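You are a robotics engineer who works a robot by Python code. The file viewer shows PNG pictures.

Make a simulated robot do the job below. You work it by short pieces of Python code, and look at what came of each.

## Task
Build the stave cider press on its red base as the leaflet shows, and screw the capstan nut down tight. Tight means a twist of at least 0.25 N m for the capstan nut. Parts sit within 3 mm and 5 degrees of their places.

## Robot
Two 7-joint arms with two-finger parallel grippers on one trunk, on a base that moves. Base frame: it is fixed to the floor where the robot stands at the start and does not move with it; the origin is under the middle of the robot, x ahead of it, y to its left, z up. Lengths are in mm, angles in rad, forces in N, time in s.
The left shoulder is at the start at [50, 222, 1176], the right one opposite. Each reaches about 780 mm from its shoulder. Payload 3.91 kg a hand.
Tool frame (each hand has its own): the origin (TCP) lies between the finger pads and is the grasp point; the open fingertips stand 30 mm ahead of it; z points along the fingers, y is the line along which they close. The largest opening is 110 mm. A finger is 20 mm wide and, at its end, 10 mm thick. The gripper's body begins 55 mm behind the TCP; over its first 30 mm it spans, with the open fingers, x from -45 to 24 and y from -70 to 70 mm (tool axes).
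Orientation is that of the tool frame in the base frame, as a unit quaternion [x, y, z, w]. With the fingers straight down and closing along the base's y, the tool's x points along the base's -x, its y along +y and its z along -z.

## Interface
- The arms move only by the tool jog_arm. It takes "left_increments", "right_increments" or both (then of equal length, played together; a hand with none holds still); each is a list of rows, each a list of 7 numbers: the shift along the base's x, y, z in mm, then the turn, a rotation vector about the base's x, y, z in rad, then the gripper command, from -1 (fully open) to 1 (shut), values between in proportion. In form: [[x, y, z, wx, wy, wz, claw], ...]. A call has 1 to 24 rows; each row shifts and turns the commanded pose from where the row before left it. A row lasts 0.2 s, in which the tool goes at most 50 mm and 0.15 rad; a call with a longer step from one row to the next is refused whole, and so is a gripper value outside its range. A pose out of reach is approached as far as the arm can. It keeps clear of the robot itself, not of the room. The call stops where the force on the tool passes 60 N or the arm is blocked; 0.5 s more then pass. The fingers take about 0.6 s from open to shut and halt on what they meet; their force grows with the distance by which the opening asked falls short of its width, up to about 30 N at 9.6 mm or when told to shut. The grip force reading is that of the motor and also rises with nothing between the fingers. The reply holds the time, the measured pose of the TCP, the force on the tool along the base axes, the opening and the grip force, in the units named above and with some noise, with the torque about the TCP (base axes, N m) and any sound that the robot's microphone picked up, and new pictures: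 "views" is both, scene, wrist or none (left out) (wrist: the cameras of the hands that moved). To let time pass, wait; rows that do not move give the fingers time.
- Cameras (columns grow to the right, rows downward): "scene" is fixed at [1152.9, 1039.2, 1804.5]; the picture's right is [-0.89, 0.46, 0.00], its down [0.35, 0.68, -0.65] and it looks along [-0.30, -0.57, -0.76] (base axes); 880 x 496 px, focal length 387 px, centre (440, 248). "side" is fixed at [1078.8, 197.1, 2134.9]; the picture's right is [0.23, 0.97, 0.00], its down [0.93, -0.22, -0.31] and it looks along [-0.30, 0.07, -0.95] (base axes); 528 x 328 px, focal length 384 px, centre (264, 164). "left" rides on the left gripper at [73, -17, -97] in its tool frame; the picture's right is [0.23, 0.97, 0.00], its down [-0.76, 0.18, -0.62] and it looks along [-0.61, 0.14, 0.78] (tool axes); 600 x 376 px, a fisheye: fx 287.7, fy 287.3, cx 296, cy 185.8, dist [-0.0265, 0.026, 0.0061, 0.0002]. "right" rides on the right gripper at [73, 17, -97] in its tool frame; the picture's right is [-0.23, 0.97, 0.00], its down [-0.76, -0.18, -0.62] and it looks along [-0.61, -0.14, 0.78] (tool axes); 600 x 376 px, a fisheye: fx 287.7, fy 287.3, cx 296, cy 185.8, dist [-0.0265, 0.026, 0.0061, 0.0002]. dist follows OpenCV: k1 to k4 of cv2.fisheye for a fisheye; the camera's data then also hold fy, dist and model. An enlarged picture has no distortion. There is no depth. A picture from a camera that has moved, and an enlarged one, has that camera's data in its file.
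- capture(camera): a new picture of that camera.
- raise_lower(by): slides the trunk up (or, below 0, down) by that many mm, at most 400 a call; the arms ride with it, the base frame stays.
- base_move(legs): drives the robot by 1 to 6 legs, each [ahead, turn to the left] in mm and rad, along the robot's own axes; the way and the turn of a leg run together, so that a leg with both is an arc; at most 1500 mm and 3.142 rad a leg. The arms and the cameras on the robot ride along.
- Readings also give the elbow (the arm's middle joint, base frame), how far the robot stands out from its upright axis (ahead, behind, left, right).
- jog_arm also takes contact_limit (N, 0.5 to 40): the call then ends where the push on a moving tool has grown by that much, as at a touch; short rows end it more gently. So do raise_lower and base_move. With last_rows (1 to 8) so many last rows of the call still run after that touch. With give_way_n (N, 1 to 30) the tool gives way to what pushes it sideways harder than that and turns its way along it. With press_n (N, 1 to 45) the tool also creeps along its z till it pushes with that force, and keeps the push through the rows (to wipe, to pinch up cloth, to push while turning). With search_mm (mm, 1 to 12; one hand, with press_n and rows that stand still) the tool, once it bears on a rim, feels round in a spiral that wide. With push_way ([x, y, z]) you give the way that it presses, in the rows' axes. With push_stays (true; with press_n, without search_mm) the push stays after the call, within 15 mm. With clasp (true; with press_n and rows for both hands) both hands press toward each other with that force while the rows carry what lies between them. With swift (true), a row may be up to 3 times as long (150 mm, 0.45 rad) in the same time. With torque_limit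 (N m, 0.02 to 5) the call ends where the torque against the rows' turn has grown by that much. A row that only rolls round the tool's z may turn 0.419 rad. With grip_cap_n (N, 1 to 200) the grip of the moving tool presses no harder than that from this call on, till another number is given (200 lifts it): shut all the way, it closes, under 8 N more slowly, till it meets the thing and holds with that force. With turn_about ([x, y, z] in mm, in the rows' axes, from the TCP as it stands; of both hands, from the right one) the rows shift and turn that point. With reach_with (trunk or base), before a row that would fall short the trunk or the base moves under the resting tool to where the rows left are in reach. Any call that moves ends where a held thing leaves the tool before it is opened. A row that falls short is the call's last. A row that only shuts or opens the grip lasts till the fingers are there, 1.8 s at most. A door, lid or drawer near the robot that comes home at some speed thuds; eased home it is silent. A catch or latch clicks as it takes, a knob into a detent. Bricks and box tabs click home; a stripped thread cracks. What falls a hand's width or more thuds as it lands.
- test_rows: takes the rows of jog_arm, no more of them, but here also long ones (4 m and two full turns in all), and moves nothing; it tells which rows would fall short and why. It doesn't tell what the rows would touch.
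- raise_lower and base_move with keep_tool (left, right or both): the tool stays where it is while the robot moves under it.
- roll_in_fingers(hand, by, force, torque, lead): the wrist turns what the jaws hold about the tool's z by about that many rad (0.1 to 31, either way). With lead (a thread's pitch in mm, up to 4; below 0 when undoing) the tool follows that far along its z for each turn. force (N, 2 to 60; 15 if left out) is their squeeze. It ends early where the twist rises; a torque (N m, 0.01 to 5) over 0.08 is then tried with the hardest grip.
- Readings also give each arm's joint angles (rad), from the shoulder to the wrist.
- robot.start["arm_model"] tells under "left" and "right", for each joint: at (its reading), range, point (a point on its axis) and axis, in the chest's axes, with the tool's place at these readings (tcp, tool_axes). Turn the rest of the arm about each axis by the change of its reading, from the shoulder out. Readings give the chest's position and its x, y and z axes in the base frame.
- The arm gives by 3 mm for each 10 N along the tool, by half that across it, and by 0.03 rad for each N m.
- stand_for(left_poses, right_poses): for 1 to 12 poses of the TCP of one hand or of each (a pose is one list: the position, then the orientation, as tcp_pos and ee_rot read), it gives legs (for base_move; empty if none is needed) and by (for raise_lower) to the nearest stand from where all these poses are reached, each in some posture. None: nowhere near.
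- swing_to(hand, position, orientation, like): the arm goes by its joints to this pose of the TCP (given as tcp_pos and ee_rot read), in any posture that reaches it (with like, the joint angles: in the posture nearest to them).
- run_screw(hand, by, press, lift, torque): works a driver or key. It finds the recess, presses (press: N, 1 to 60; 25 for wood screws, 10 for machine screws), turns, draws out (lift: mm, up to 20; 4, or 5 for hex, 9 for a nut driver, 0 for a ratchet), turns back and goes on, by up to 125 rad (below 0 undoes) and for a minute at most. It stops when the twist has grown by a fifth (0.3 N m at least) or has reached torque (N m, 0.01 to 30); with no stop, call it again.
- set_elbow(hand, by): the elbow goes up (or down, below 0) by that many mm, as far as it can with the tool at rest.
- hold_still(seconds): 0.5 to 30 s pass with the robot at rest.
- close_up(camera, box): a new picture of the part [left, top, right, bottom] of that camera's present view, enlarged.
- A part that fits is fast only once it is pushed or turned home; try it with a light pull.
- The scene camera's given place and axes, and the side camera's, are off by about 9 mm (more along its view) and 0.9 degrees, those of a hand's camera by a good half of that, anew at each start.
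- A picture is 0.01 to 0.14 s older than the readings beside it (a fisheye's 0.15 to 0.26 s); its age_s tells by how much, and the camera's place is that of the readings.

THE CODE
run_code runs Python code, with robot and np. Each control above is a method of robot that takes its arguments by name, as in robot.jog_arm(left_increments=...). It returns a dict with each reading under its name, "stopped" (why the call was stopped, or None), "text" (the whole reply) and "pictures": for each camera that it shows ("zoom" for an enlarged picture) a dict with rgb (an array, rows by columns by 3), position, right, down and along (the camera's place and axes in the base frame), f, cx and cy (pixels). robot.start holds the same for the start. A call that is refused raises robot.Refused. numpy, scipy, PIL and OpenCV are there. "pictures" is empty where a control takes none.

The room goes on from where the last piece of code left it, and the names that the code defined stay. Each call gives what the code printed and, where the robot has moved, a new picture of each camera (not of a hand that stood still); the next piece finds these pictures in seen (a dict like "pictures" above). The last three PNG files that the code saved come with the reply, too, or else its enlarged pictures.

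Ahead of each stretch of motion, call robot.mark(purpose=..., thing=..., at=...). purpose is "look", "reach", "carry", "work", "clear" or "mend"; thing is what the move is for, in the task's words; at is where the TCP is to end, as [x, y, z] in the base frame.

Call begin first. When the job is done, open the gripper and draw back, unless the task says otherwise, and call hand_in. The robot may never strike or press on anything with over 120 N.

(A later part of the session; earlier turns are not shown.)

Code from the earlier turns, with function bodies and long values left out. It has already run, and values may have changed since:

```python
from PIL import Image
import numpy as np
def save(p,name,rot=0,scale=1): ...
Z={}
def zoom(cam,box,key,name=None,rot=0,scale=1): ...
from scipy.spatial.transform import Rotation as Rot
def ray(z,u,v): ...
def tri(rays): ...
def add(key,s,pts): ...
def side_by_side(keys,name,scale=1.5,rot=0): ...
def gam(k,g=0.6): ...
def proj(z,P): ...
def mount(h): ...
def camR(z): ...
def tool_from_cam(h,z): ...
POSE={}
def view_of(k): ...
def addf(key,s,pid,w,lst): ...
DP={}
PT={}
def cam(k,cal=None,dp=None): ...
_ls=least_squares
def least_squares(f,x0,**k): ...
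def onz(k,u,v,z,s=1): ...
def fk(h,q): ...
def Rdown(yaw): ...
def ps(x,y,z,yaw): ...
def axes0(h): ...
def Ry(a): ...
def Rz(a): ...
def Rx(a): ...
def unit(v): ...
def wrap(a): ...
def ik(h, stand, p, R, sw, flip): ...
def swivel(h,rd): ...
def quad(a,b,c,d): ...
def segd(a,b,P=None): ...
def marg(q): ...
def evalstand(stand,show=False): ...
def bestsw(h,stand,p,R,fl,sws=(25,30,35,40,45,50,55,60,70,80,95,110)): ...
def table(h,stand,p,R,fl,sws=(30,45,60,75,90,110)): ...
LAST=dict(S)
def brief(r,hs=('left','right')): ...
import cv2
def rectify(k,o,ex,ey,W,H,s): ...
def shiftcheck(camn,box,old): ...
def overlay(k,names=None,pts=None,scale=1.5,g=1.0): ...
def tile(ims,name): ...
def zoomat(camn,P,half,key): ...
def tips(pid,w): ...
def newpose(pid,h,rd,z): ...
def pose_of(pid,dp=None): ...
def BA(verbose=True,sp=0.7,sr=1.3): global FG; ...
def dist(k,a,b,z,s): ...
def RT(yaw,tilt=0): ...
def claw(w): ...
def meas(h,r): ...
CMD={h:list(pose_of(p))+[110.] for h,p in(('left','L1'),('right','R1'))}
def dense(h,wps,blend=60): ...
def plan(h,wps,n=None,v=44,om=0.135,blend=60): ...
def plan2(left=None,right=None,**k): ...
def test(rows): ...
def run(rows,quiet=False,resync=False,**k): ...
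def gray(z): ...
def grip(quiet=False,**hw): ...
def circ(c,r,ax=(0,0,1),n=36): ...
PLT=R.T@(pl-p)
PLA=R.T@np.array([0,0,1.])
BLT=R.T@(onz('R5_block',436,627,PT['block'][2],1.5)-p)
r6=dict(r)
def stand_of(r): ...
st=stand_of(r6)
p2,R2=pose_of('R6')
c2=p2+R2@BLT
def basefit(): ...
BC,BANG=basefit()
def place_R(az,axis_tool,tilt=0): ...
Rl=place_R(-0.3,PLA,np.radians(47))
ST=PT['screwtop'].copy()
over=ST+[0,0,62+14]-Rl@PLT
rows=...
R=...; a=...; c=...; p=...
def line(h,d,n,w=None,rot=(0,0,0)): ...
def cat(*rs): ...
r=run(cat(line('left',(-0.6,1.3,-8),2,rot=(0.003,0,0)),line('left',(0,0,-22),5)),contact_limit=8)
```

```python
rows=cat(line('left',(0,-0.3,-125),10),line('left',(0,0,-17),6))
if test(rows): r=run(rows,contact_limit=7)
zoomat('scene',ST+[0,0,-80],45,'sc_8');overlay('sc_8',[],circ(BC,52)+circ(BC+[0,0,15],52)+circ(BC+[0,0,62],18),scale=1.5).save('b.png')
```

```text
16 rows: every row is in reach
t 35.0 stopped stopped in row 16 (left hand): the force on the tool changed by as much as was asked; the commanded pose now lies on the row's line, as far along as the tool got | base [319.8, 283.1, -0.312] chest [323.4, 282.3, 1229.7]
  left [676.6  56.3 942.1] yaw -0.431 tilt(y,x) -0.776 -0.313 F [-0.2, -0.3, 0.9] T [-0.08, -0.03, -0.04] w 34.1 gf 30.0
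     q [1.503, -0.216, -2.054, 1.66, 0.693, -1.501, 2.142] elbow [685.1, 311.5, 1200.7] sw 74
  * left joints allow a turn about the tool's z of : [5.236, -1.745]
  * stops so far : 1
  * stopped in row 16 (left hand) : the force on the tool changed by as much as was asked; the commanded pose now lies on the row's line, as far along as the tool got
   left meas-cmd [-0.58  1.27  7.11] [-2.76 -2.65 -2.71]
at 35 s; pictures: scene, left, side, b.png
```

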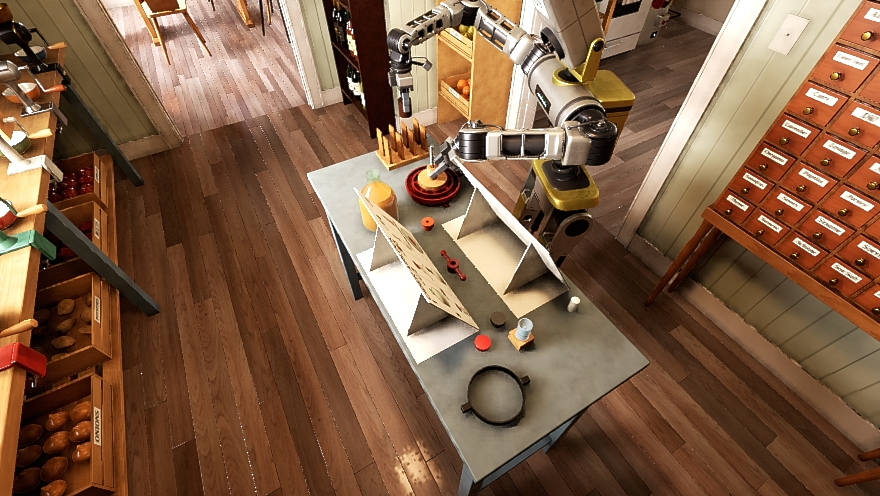

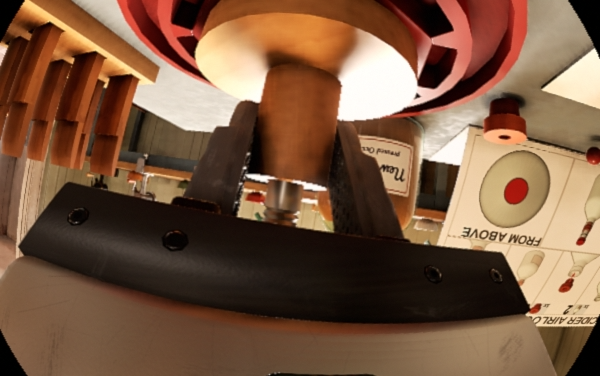

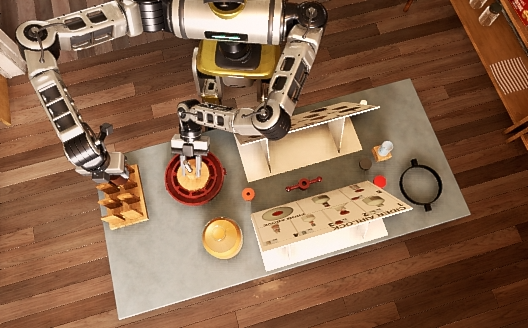

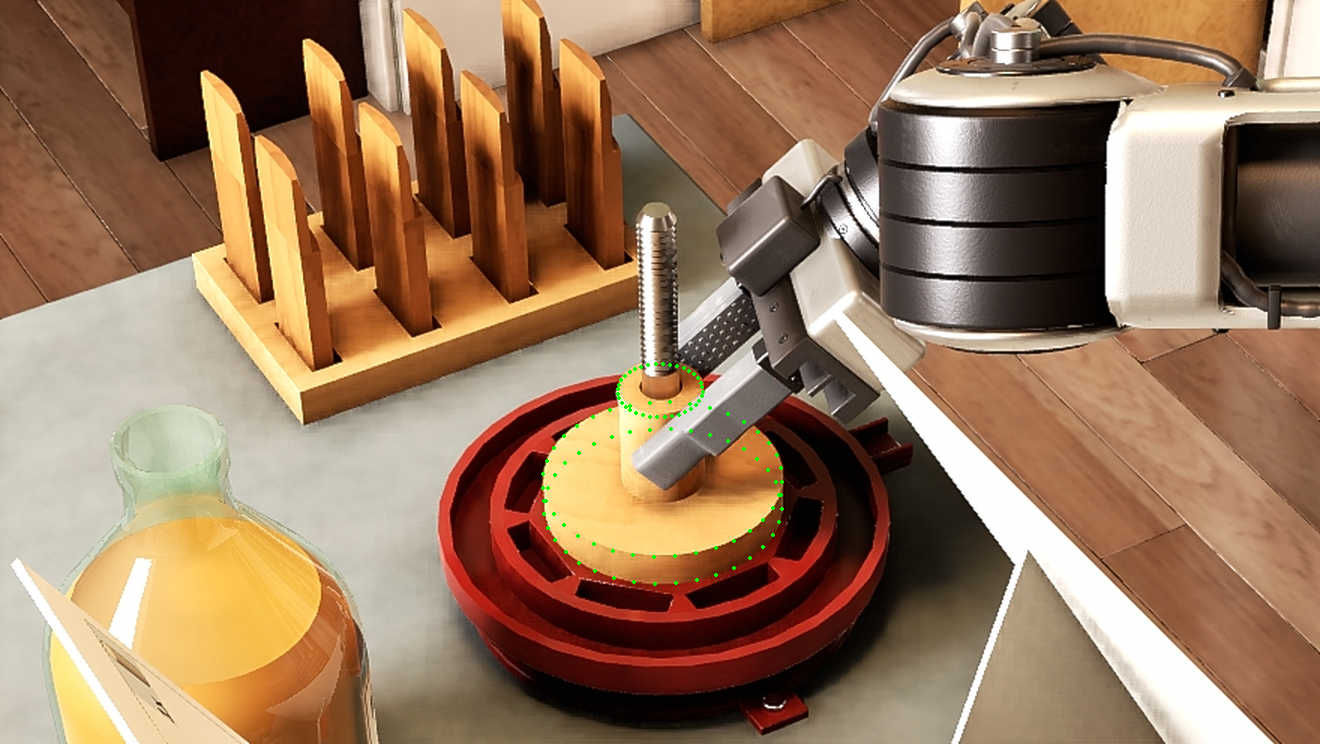

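```python
robot.mark(purpose='clear',thing='pressing plate',at=[660,420,1200])
r=grip(left=64,quiet=True)
p0,R0,_=CMD['left']
BLT=np.array([0.8,0.1,-0.4])
Rk=RT(-0.8);overb=ST+[0,-.2,56+14]-Rk@BLT
CMD['right'][1]=pose_of('R7')[1];CMD['right'][0]=(CMD['right'][0]+pose_of('R7')[0])/2
Lr=plan('left',[(p0+[-25,8,60],R0,64),(p0+[-30,20,215],RT(-0.4,0.6),64),((655,200,1200),RT(-0.55,0.25),50),((660,420,1200),RT(-0.7),40)],blend=60,v=42)
Rr=plan('right',[(overb+[0,-15,22],Rk,0),(overb,Rk,0)],blend=15,v=36)
k=len(Lr)-5
rows={'left':Lr+[[0,0,0,0,0,0,Lr[-1][6]]]*(k+len(Rr)-len(Lr)),'right':[[0,0,0,0,0,0,1.]]*k+Rr}
if test(rows):
    r=run({h:x[:k] for h,x in rows.items() if h=='left'},quiet=True)
    if not r['stopped']:
        robot.mark(purpose='carry',thing='spacer block onto the screw',at=(np.r_[ST[:2],1004]).round().tolist())
        r=run({h:x[k:] for h,x in rows.items()});r9=dict(r)
        def zoomhand(h,pid,P,half,key):
            z=robot.capture(camera=h)['pictures'][h]
            if pid not in POSE:newpose(pid,h,LAST,z)
            Z[pid+'_full']=z;c=cam(pid+'_full');d=np.array(P)-c['position'];x,y,w=d@c['right'],d@c['down'],d@c['along'];th=np.arctan2(np.hypot(x,y),w);k=z['dist'];td=th*(1+k[0]*th**2+k[1]*th**4+k[2]*th**6+k[3]*th**8)
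            u=z['cx']+z['f']*td*x/np.hypot(x,y);v=z['cy']+z['fy']*td*y/np.hypot(x,y)
            return zoom(h,[max(0,u-half),max(0,v-half),min(600,u+half),min(376,v+half)],key)
        zoomhand('left','L9',ST,45,'L9_base');zoomhand('right','R9',ST,110,'R9_base');zoomat('scene',ST+[0,0,-30],45,'sc_9')
        p,R=pose_of('R9');c=p+R@BLT;pp=circ(c,23,R[:,2])+circ(c+56*R[:,2],23,R[:,2]);print(c,R[:,2]*1000)
        tile([overlay('L9_base',pts=pp+circ(ST-[0,0,20],8)+circ(ST-[0,0,60],8),g=.8),overlay('R9_base',pts=pp,g=.8)],'a.png');overlay('sc_9',pts=pp,scale=1.5).save('b.png')
```

```text
19 rows: every row is in reach
t 40.2 stopped None | base [319.8, 283.1, -0.312] chest [323.0, 280.4, 1230.0]
  left [ 661.5  418.9 1200.3] yaw -0.700 tilt(y,x) -0.003 0.008 F [1.3, 1.0, 0.2] T [-0.02, 0.0, -0.01] w 39.8 gf 0.0
     q [1.883, 1.129, -1.239, 2.283, 2.1, -1.932, 0.885] elbow [650.5, 687.4, 1279.4] sw 100
  right [ 688.7   48.1 1107.6] yaw -0.801 tilt(y,x) 0.002 -0.004 F [-0.1, 0.0, 0.6] T [0.03, 0.02, -0.04] w 44.1 gf 29.9
     q [2.166, 0.503, -2.089, 1.815, -1.103, 1.281, -1.545] elbow [481.5, -138.3, 1373.8] sw 60
  * left joints allow a turn about the tool's z of : [3.84, -2.094]
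  * right joints allow a turn about the tool's z of : [4.887, -1.571]
  * stops so far : 1
   left meas-cmd [ 0.49 -0.8  -0.33] [ 7.61 -2.13  0.4 ]
   right meas-cmd [-0.01 -2.13  0.11] [-4.15  0.4  -1.33]
[ 688.28   47.99 1107.86] [  -0.4    -4.15 -999.99]
at 40 s; pictures: scene, right, left, side, a.png, b.png
```

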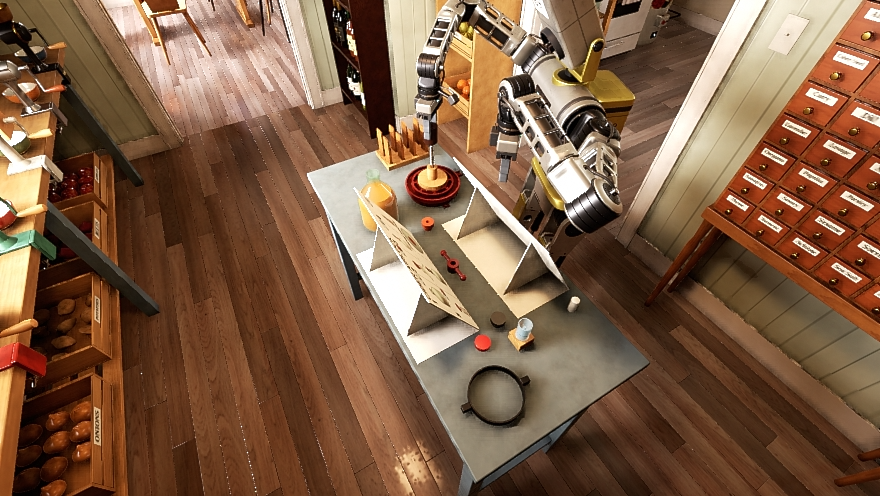

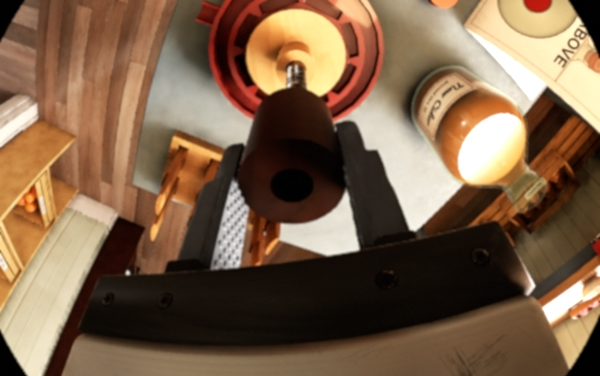

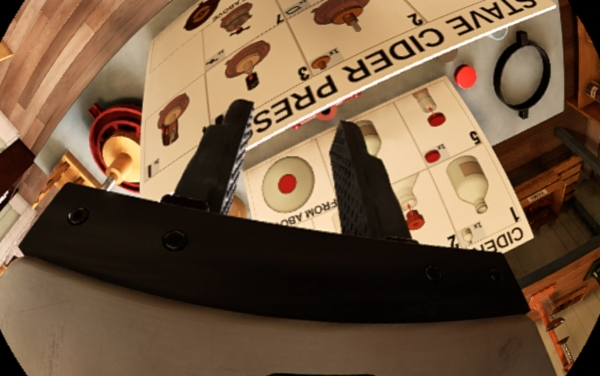

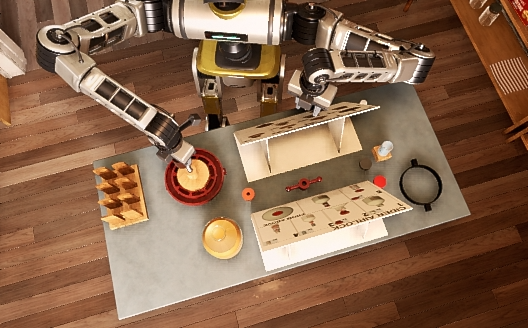

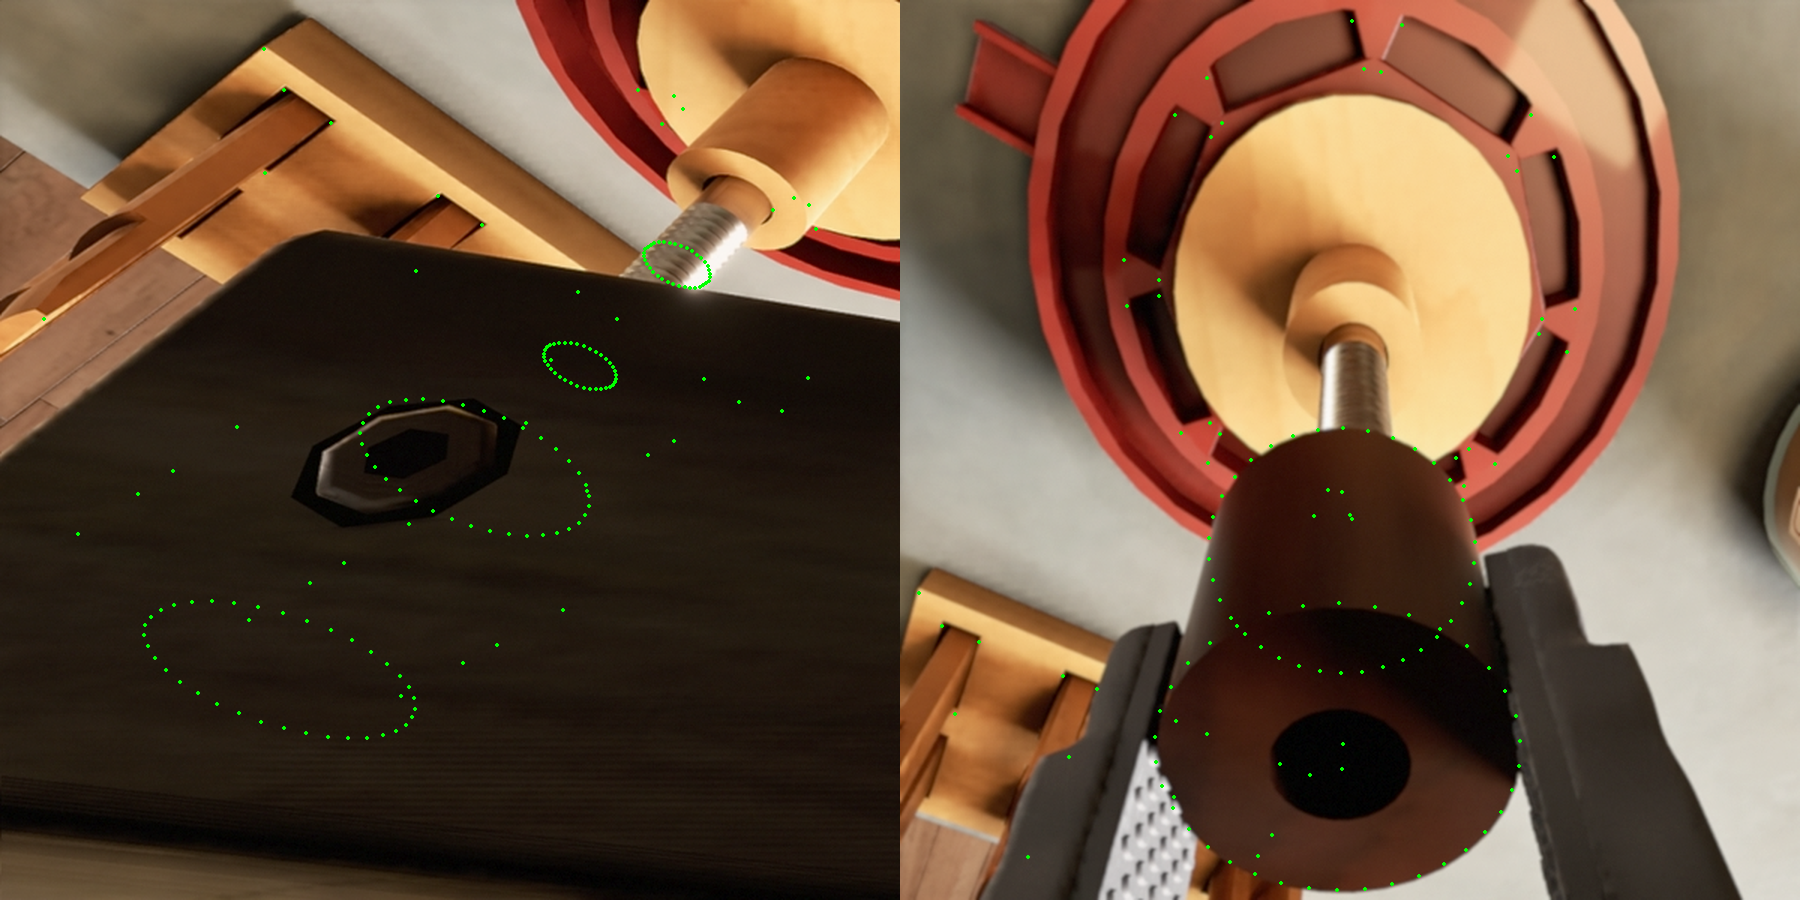

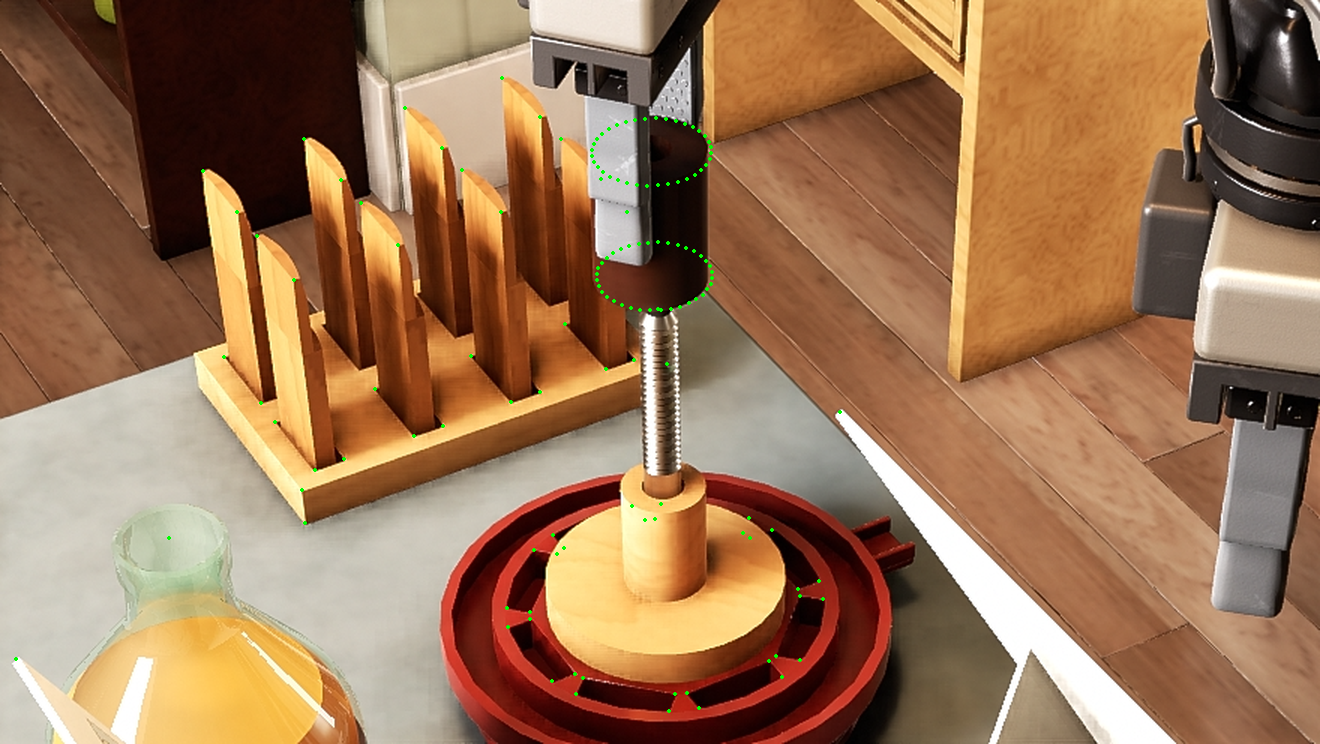

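```python
def pnp(key,s,pts,extra=None,sp=1.2,sr=2.5,show=True):
    pid=view_of(key)[1];X=np.array([PT[n] for n in pts]);uv=np.array(list(pts.values()))/s
    def f(d):
        dp=dict(DP);dp[pid]=d;r=[((proj(cam(key,None,dp),X)-uv)/1.0).ravel(),d/np.array([sp]*3+[sr]*3)]
        if extra:
            p,R=pose_of(pid,dp)
            for k,xt,u,v,s2 in extra:r.append((proj(cam(k),p+R@np.array(xt))-np.array([u,v])/s2)/0.7)
        return np.concatenate(r)
    o=_ls(f,np.zeros(6));DP[pid]=o.x
    if show:print('pnp',pid,o.x,'rms px',np.sqrt(np.mean(o.fun[:2*len(X)]**2)).round(2))
    return pose_of(pid)
obs9={'s3ob':(311,67),'s3oa':(456,9),'s3ia':(466,58),'s3ib':(324,111),'s2ib':(483,60),'s2ob':(503,13),'s2oa':(632,104),'s2ia':(610,144),'s1ob':(657,147),'s1oa':(679,301),'s1ia':(645,311),'s4oa':(277,105),'s4ob':(226,252),'s5oa':(229,298),'s5ob':(283,426),'s0ob':(670,345),'s0oa':(596,456)}
p,R=pnp('R9_base',1.5,obs9);c=p+R@BLT+56*R[:,2];print(c,R[:,2]*1000,ST)
d=np.r_[ST[:2]-c[:2],0]-[0,0.2,0];print(d)
```

```text
pnp R9 [ 0.78 -2.02  0.76 -1.65 -0.19 -0.35] rms px 0.66
[ 689.05   45.64 1052.62] [  -0.21   -5.8  -999.98] [ 688.29   50.32 1037.76]
[-0.76  4.47  0.  ]
at 40 s; pictures: none, as the robot has not moved
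```

```python
CMD['right'][0],CMD['right'][1]=p,R
r=run(cat(line('right',(-0.8,3.7,-7),2,rot=(0.005,0,0)),line('right',(0,0,-20),5),line('right',(0,0,-70),7),line('right',(0,0,-12),4)),contact_limit=7)
zoomat('scene',ST+[0,0,-60],45,'sc_10');overlay('sc_10',[],circ(BC+[0,0,62],23)+circ(BC+[0,0,118],23),scale=1.5).save('b.png')
zoomhand('right','R10',BC+[0,0,60],120,'R10_base');overlay('R10_base',g=.8).save('a.png')
```

```text
t 45.6 stopped stopped in row 18 (right hand): the force on the tool changed by as much as was asked; the commanded pose now lies on the row's line, as far along as the tool got | base [319.8, 283.1, -0.312] chest [323.2, 281.7, 1229.4]
  right [ 688.4   52.7 1008.1] yaw -0.801 tilt(y,x) -0.003 0.003 F [0.7, -0.6, 0.9] T [0.03, 0.03, 0.0] w 44.1 gf 30.4
     q [1.983, 0.454, -2.196, 1.845, -1.295, 1.07, -1.449] elbow [511.4, -134.2, 1330.3] sw 58
  * right joints allow a turn about the tool's z of : [4.538, -1.571]
  * stops so far : 1
  * stopped in row 18 (right hand) : the force on the tool changed by as much as was asked; the commanded pose now lies on the row's line, as far along as the tool got
   right meas-cmd [-0.61  3.77  9.02] [ 4.2  -3.73  0.02]
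at 46 s; pictures: scene, right, side, b.png, a.png
```

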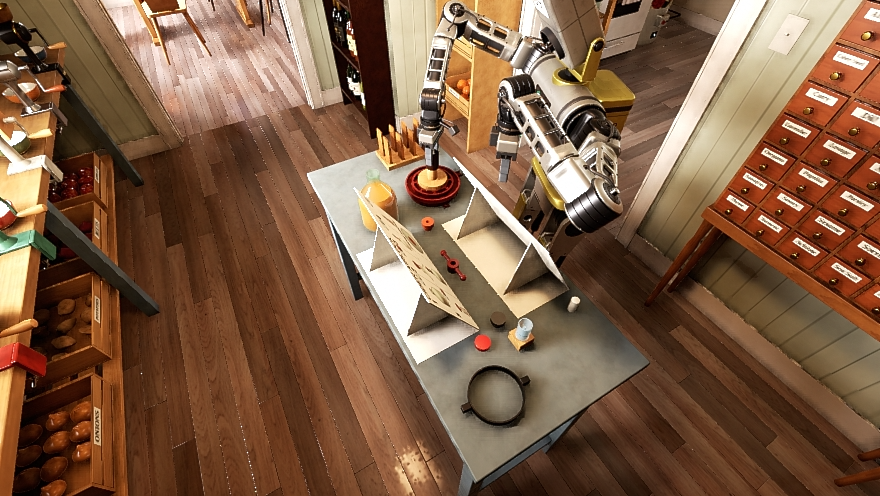

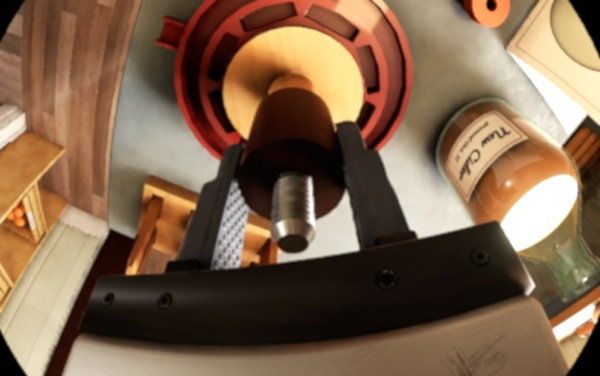

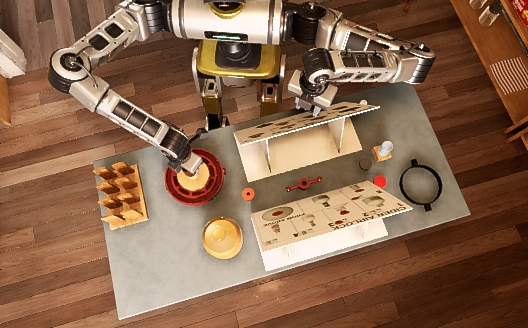

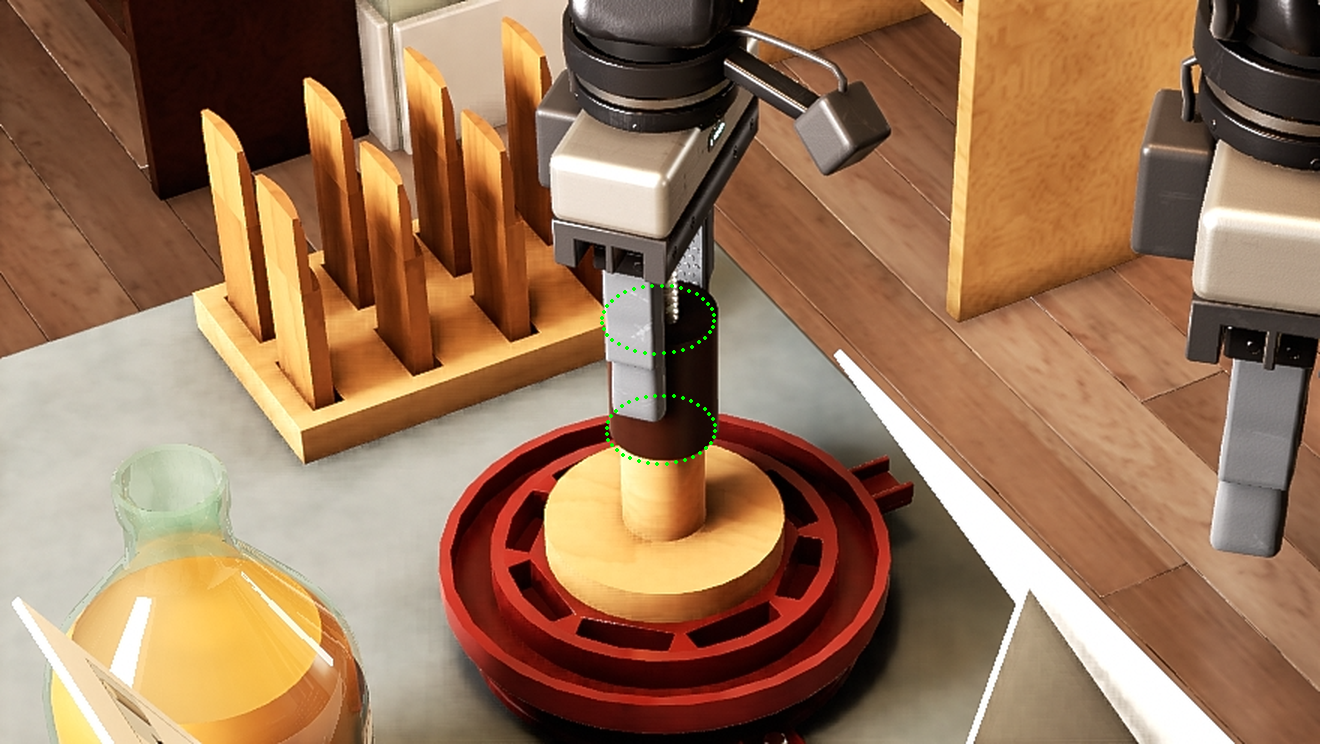

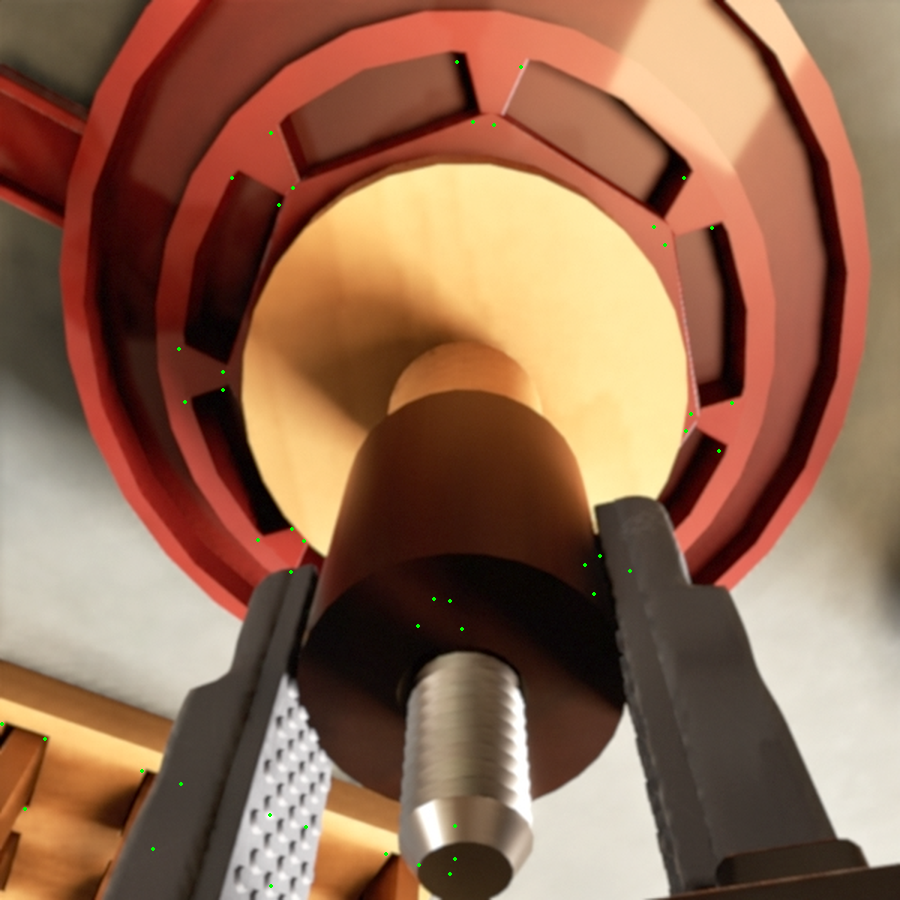

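```python
add('R9_base',1.5,obs9)
add('R10_base',1.5,{'s3ob':(279,123),'s3oa':(466,51),'s3ia':(481,113),'s3ib':(301,181),'s2ib':(502,116),'s2ob':(529,57),'s2oa':(693,169),'s2ia':(663,219),'s1ob':(722,221),'s1oa':(742,396),'s1ia':(700,406),'s4oa':(238,170),'s4ob':(185,344),'s4ib':(229,365),'s5ia':(229,385),'s5oa':(191,396),'s5ob':(264,535),'s0ob':(727,445),'screwtop':(465,872)})
BA(sp=1.0,sr=2.0);BC,BANG=basefit();ST=PT['screwtop'].copy()
Tp=np.array([[PT['t%d%d%s'%(i,j,s)] for s in 'pm'] for i in range(4) for j in range(2)])
dd=(Tp[6:].mean((0,1))-Tp[:2].mean((0,1)));RANG=np.arctan2(dd[1],dd[0]);print('rack ang',RANG,'width',np.linalg.norm(Tp[:,0]-Tp[:,1],axis=1))
ex=Rz(RANG)[:,0];ey=Rz(RANG)[:,1]
print((Tp.mean(1)-Tp[0].mean(0))@Rz(RANG),Tp[0].mean(0),PT['h00p'],PT['rackFPb'])
def onplane(k,u,v,P,n,s=1):
    p,d=ray(cam(k),u/s,v/s);return p+d*((np.array(P)-p)@n)/(d@n)
zoomat('scene',PT['t30p']-[0,0,55],20,'sc_stave')
zoomat('scene',PT['s3ib'],14,'sc_slot')
im=rectify('sc_stave',PT['t30p']+ex*15+[0,0,10],-ex,(0,0,-1),45,125,7).copy()
for i in range(0,125,10):cv2.line(im,(0,i*7),(12,i*7),(0,255,0),1)
for i in range(0,45,5):cv2.line(im,(i*7,0),(i*7,12),(0,255,0),1)
tile([Image.fromarray(im),overlay('sc_slot',pts=[PT[n]-[0,0,d] for n in('s3ib','s3ob') for d in(5,10,15,20)],scale=1.7,g=.45)],'a.png')
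```

```text
scene [ 0.1  -1.56 -7.69 -2.09 -4.09 10.84] +- [2.1  2.1  1.52 0.66 0.91 1.71]
side [ -7.67   5.38  -8.    -2.49 -13.61   1.03] +- [1.82 1.65 2.   1.08 1.35 1.72]
left [-9.84  4.35  3.19  3.69 -8.44  2.63] +- [0.28 0.26 0.51 1.42 1.77 1.2 ]
right [ 0.3   2.1   3.59  2.21 -4.17  1.78] +- [0.25 0.22 0.5  1.04 1.3  1.2 ]
L0 [0.85 0.06 0.54 0.99 0.11 1.16]
R0 [-0.84 -0.06  0.94  0.43  0.08 -0.29]
L1 [-0.1  -0.29 -0.82 -1.48 -2.35  0.37]
R1 [ 0.12  0.32  0.43  0.05 -0.89 -0.7 ]
L2 [ 0.21  0.32 -1.06  0.21  0.33  0.19]
R2 [-0.43  0.41 -0.58  0.4   1.27 -0.27]
L3 [ 0.33 -0.42 -0.12 -0.1  -0.06 -0.08]
R3 [-0.11 -0.31 -0.94 -1.4   0.6   0.62]
R6 [ 0.07  1.34  1.48 -0.53  1.16  0.67]
R9 [ 0.76 -0.78  0.74 -0.48 -0.1   0.02]
R10 [-0.76 -0.64 -0.28 -2.27 -1.3  -0.83]
('E', 0) [ 0.57 -0.14 -1.04]
('E', 1) [ 2.16  2.58 -8.01]
('E', 2) [-0.26  0.36 -1.02]
fg [ 9.75  0.85 29.88] {'sd_base': 0.49, 'L0_base': 0.47, 'R0_base': 0.42, 'sc_base': 0.36, 'sc_rack': 0.38, 'sd_rack': 0.38, 'R0_rack': 0.39, 'sd_nut': 0.22, 'sc_mid': 0.38, 'sd_plate': 0.2, 'sc_hoop': 0.29, 'sd_hoop': 0.63, 'sc_base2': 0.55, 'sc_leaf': 0.3, 'sd_leaf': 0.42, 'L1_plate': 0.35, 'L1_hoop': 0.26, 'R1_nut': 0.24, 'R1_base': 0.5, 'R2_block': 0.15, 'L2_far': 0.35, 'L3_plate': 0.04, 'sc_plate3': 0.09, 'R3_block': 0.21, 'R6_base': 0.38, 'R6_rack': 0.33, 'R9_base': 0.55, 'R10_base': 0.41} fing [0.74 1.48 0.36 0.88 0.11 0.18 0.32 0.27 1.07 0.78 1.58 1.18 0.65 0.38 0.68 1.13 0.45 0.81 1.8  0.29 0.67 0.16 0.43 0.34]
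screwtop [ 688.33   51.69 1037.98] sd [0.62 0.62 0.61]
base [688.26  51.24 885.66] ang 0.0514 inner r 55.625880460142156 outer r 66.38832699649481 half w 20.51635840126475 screw [ 688.33   51.69 1037.98]
rack ang 0.05365142299559722 width [39.4  39.46 39.21 39.46 39.08 39.47 39.39 39.38]
[[  0.     0.     0.  ]
 [ -0.24 -60.19   0.17]
 [ 51.91  -0.    -0.09]
 [ 51.79 -60.22   0.14]
 [103.92   0.16  -0.04]
 [103.94 -60.24   0.  ]
 [155.94   0.14  -0.08]
 [155.87 -60.33  -0.04]] [ 622.57 -167.84  963.36] [ 623.32 -146.5   860.19] [ 790.28 -127.74  840.42]
at 46 s; pictures: a.png
```

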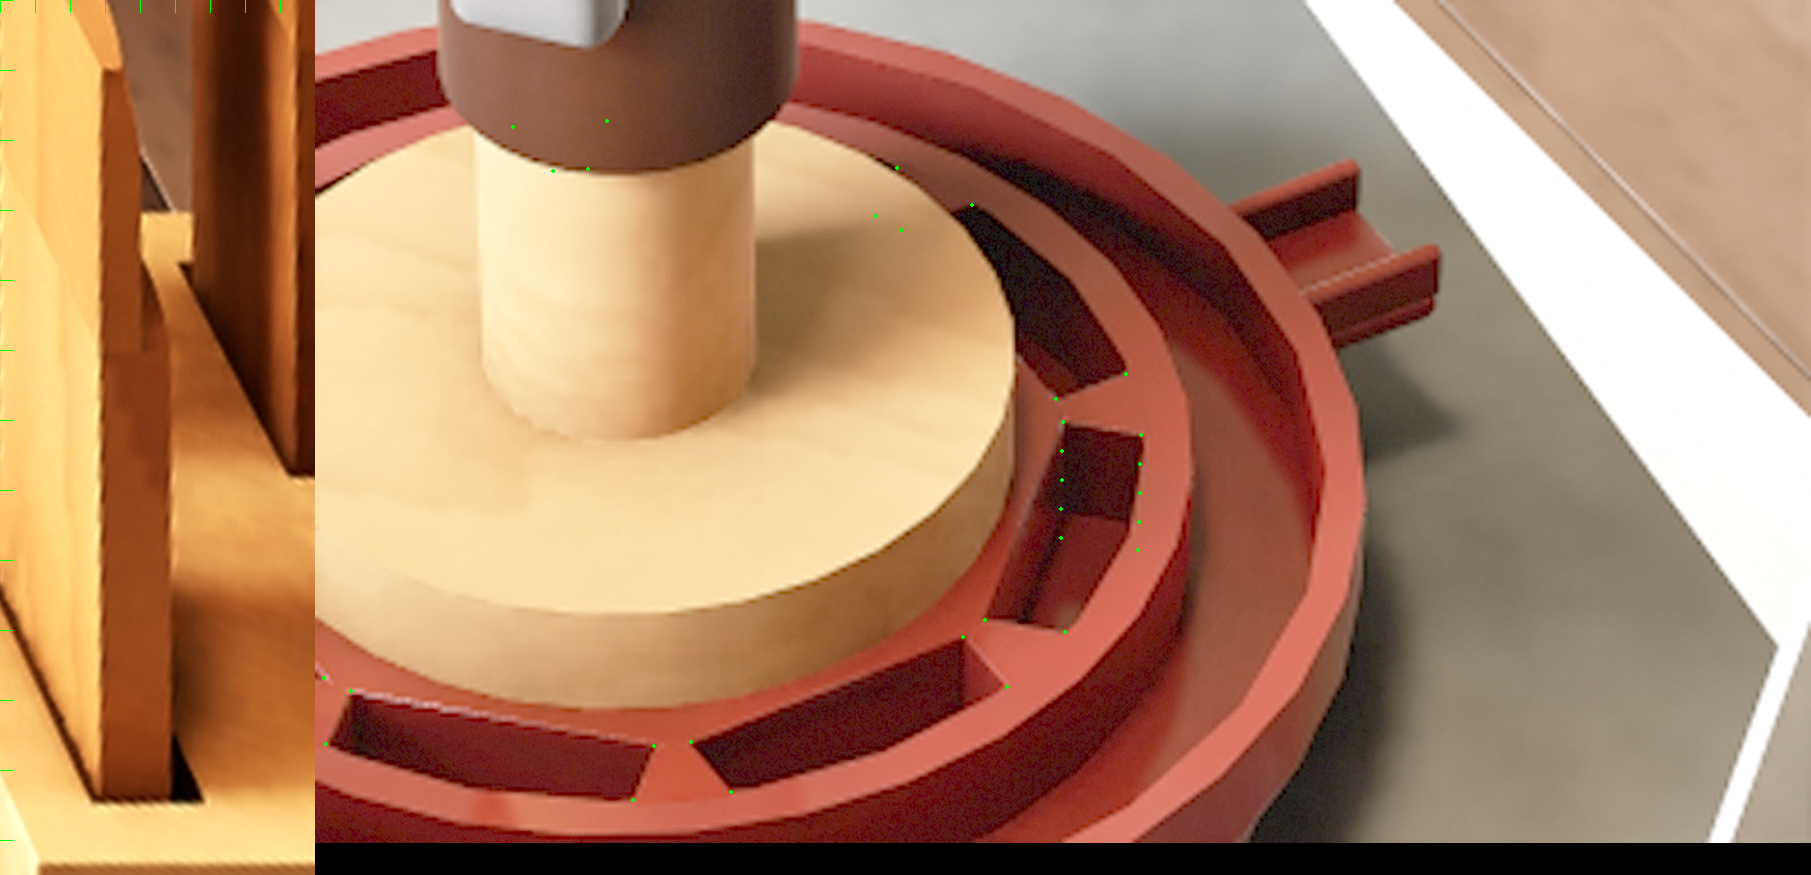

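```python
CMD['right'][0],CMD['right'][1]=pose_of('R10')
YA=RANG-np.pi/2;YB=YA-np.pi
def pickpos(i,j):return (PT['t%d%dp'%(i,j)]+PT['t%d%dm'%(i,j)])/2*[1,1,0]-ex*4.2+[0,0,966.4]
def still(h,n=1):return [[0,0,0,0,0,0,claw(CMD[h][2])]]*n
def pad(rows,n=1):return {h:x+[[0,0,0,0,0,0,x[-1][6]]]*n for h,x in rows.items()}
robot.mark(purpose='clear',thing='spacer block',at=[688,52,1080])
r=grip(right=62,quiet=True)
g=pickpos(3,0);p0=CMD['right'][0]
rows=pad({'right':plan('right',[(p0+[4,-4,85],RT(-0.8),62),(g+[0,0,95],RT(YA),30),(g,RT(YA),30)],blend=(22,45),v=40)})
if test(rows):
    robot.mark(purpose='reach',thing='stave 1',at=g.round().tolist())
    r=run(rows)
    zoomhand('right','R11',g-[0,0,50],110,'R11_rack');overlay('R11_rack',g=.7).save('a.png')
```

```text
13 rows: every row is in reach
t 49.0 stopped None | base [319.8, 283.1, -0.312] chest [323.3, 281.7, 1229.5]
  right [ 773.6 -159.9  965.1] yaw -1.514 tilt(y,x) 0.000 0.008 F [-0.7, 0.1, 0.2] T [0.02, -0.02, -0.04] w 30.1 gf 0.0
     q [1.717, 0.571, -2.168, 1.075, -1.183, 1.189, -1.548] elbow [504.1, -164.2, 1258.5] sw 61
  * right joints allow a turn about the tool's z of : [4.538, -1.396]
  * stops so far : 1
   right meas-cmd [ 0.13 -0.2  -1.02] [8.85 1.22 2.21]
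at 49 s; pictures: scene, right, side, a.png
```

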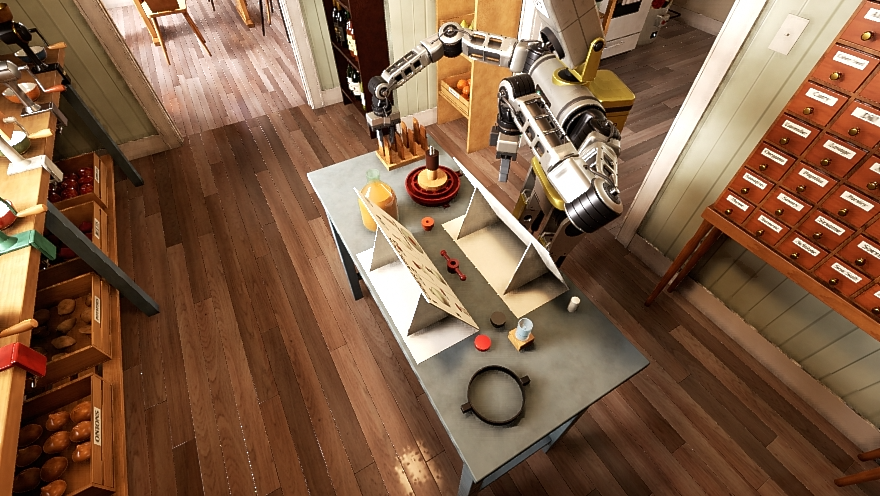

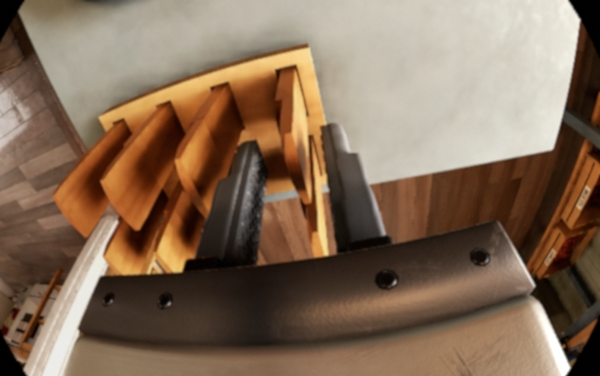

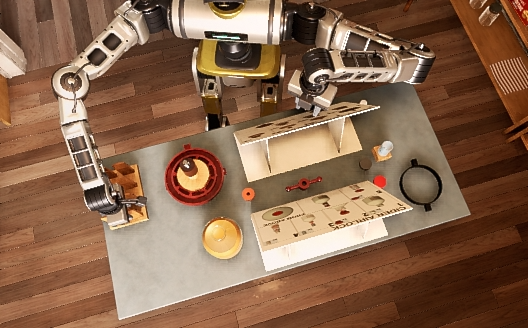

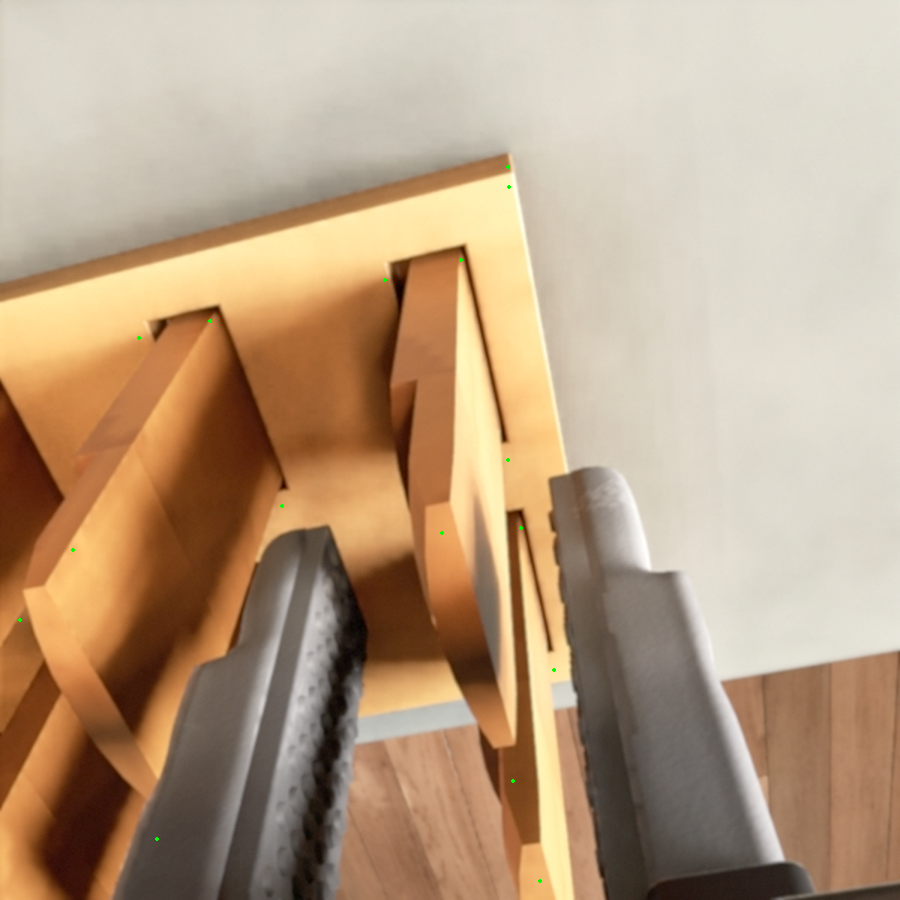

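```python
obs11={'t30p':(447,502),'t30m':(514,744),'t20p':(45,587),'h20p':(219,305),'h20po':(147,321),'h20m':(289,488),'h30p':(466,244),'h30po':(388,263),'h30m':(509,441),'h31p':(522,510),'h31m':(553,649),'rackFP':(513,172),'rackFPb':(511,152),'t31p':(540,843)}
zoomat('scene',g,30,'sc_11');im=overlay('sc_11',pts=tips('R11',30.1),scale=2);im.save('a.png')
p,R=pnp('R11_rack',1.5,obs11,sp=2,sr=4);print(p,R[:,2]*1000,[R.T@(PT[n]-p) for n in('t30p','t30m')])
P,t,Rf=fk('right',r['right_joint angles']);A=np.array(r['chest axes']).T;print('fk',np.array(r['chest position'])+A@t,(A@Rf)[:,2]*1000)
```

```text
pnp R11 [-0.53 -0.35  6.8  -7.53  1.31  1.  ] rms px 0.73
[ 773.69 -160.11  972.17] [   -2.55     1.32 -1000.  ] [array([20.2 ,  4.64,  8.9 ]), array([-19.2 ,   4.65,   8.87])]
fk [ 773.82 -158.61  965.25] [  -2.12    9.94 -999.95]
at 49 s; pictures: a.png
```

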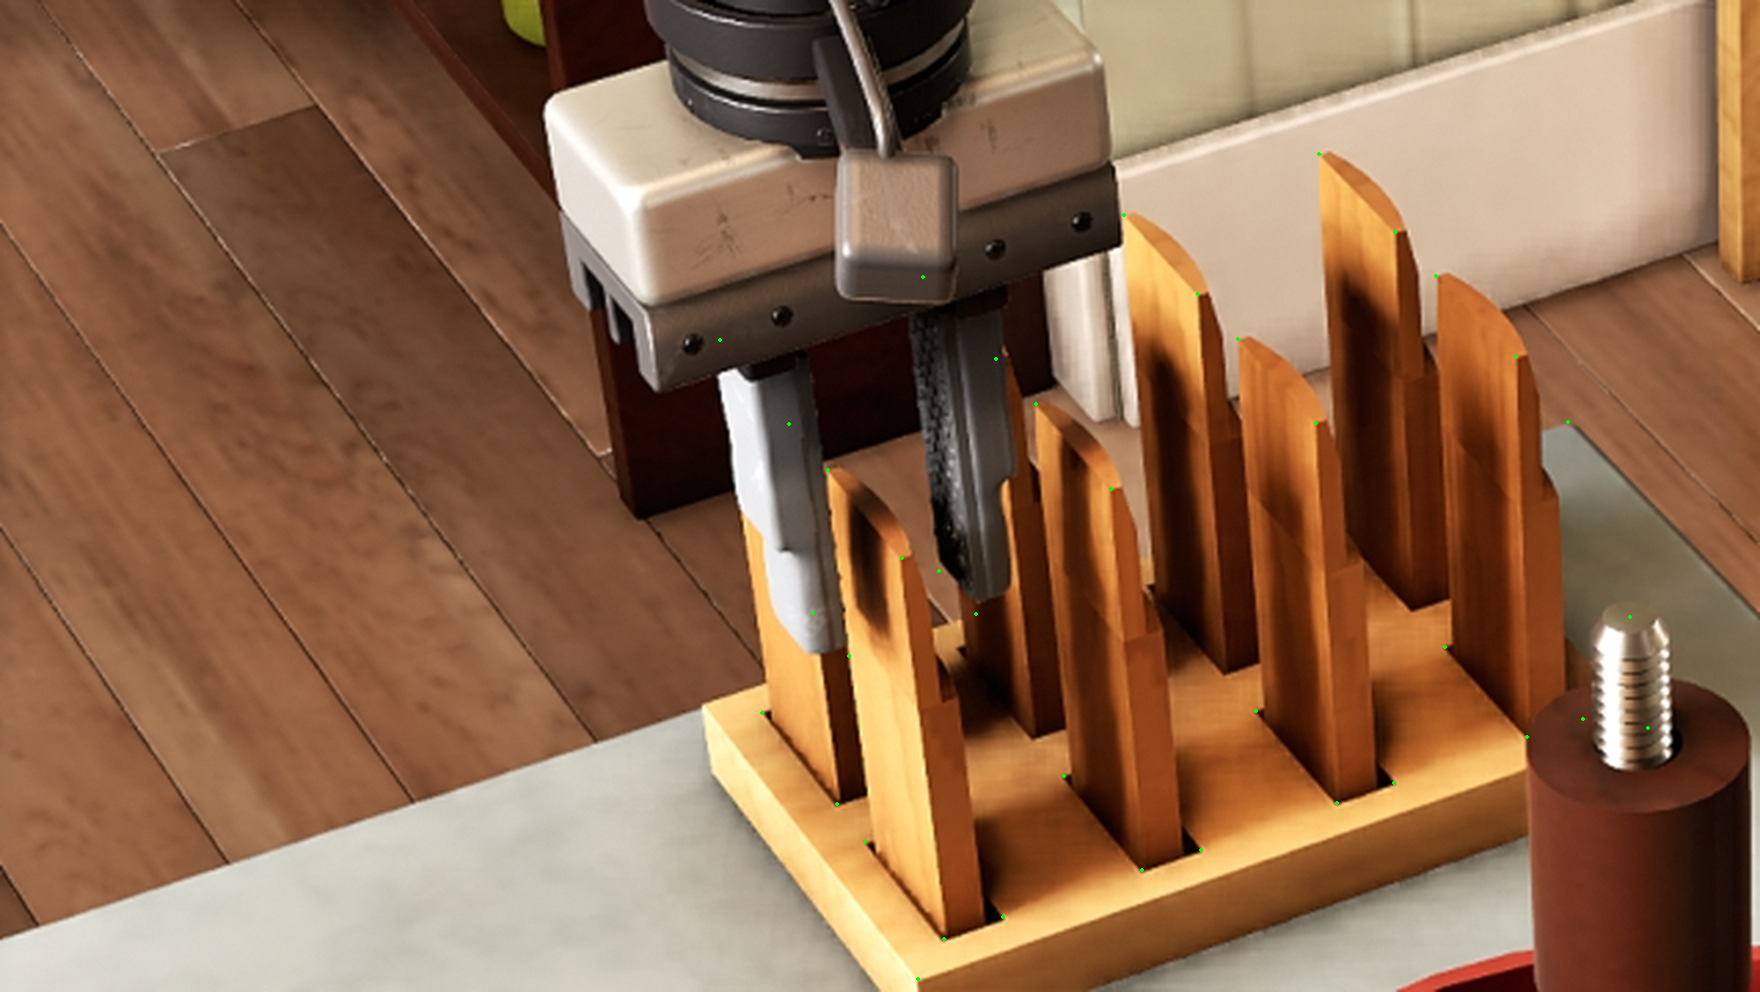

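```python
DP.pop('R11')
r=run(pad({'right':[[0,0,0,0,0,0,1.]]},1))
zoomhand('right','R12',g-[0,0,50],110,'R12_rack');overlay('R12_rack',g=.7).save('a.png')
```

```text
t 49.7 stopped None | base [319.8, 283.1, -0.312] chest [323.3, 281.8, 1229.5]
  right [ 774.  -158.2  967.2] yaw -1.514 tilt(y,x) 0.002 0.007 F [0.3, -0.8, -0.6] T [-0.02, -0.04, 0.02] w 7.8 gf 29.6
     q [1.717, 0.567, -2.168, 1.075, -1.185, 1.189, -1.546] elbow [502.7, -164.7, 1257.3] sw 61
  * left_mean force : [0.32, 0.02, -0.04]
  * right_mean force : [-0.36, 0.03, 0.31]
  * right joints allow a turn about the tool's z of : [4.538, -1.396]
  * stops so far : 1
   right meas-cmd [ 0.49  0.89 -0.28] [7.5  2.14 1.96]
at 50 s; pictures: scene, right, side, a.png
```

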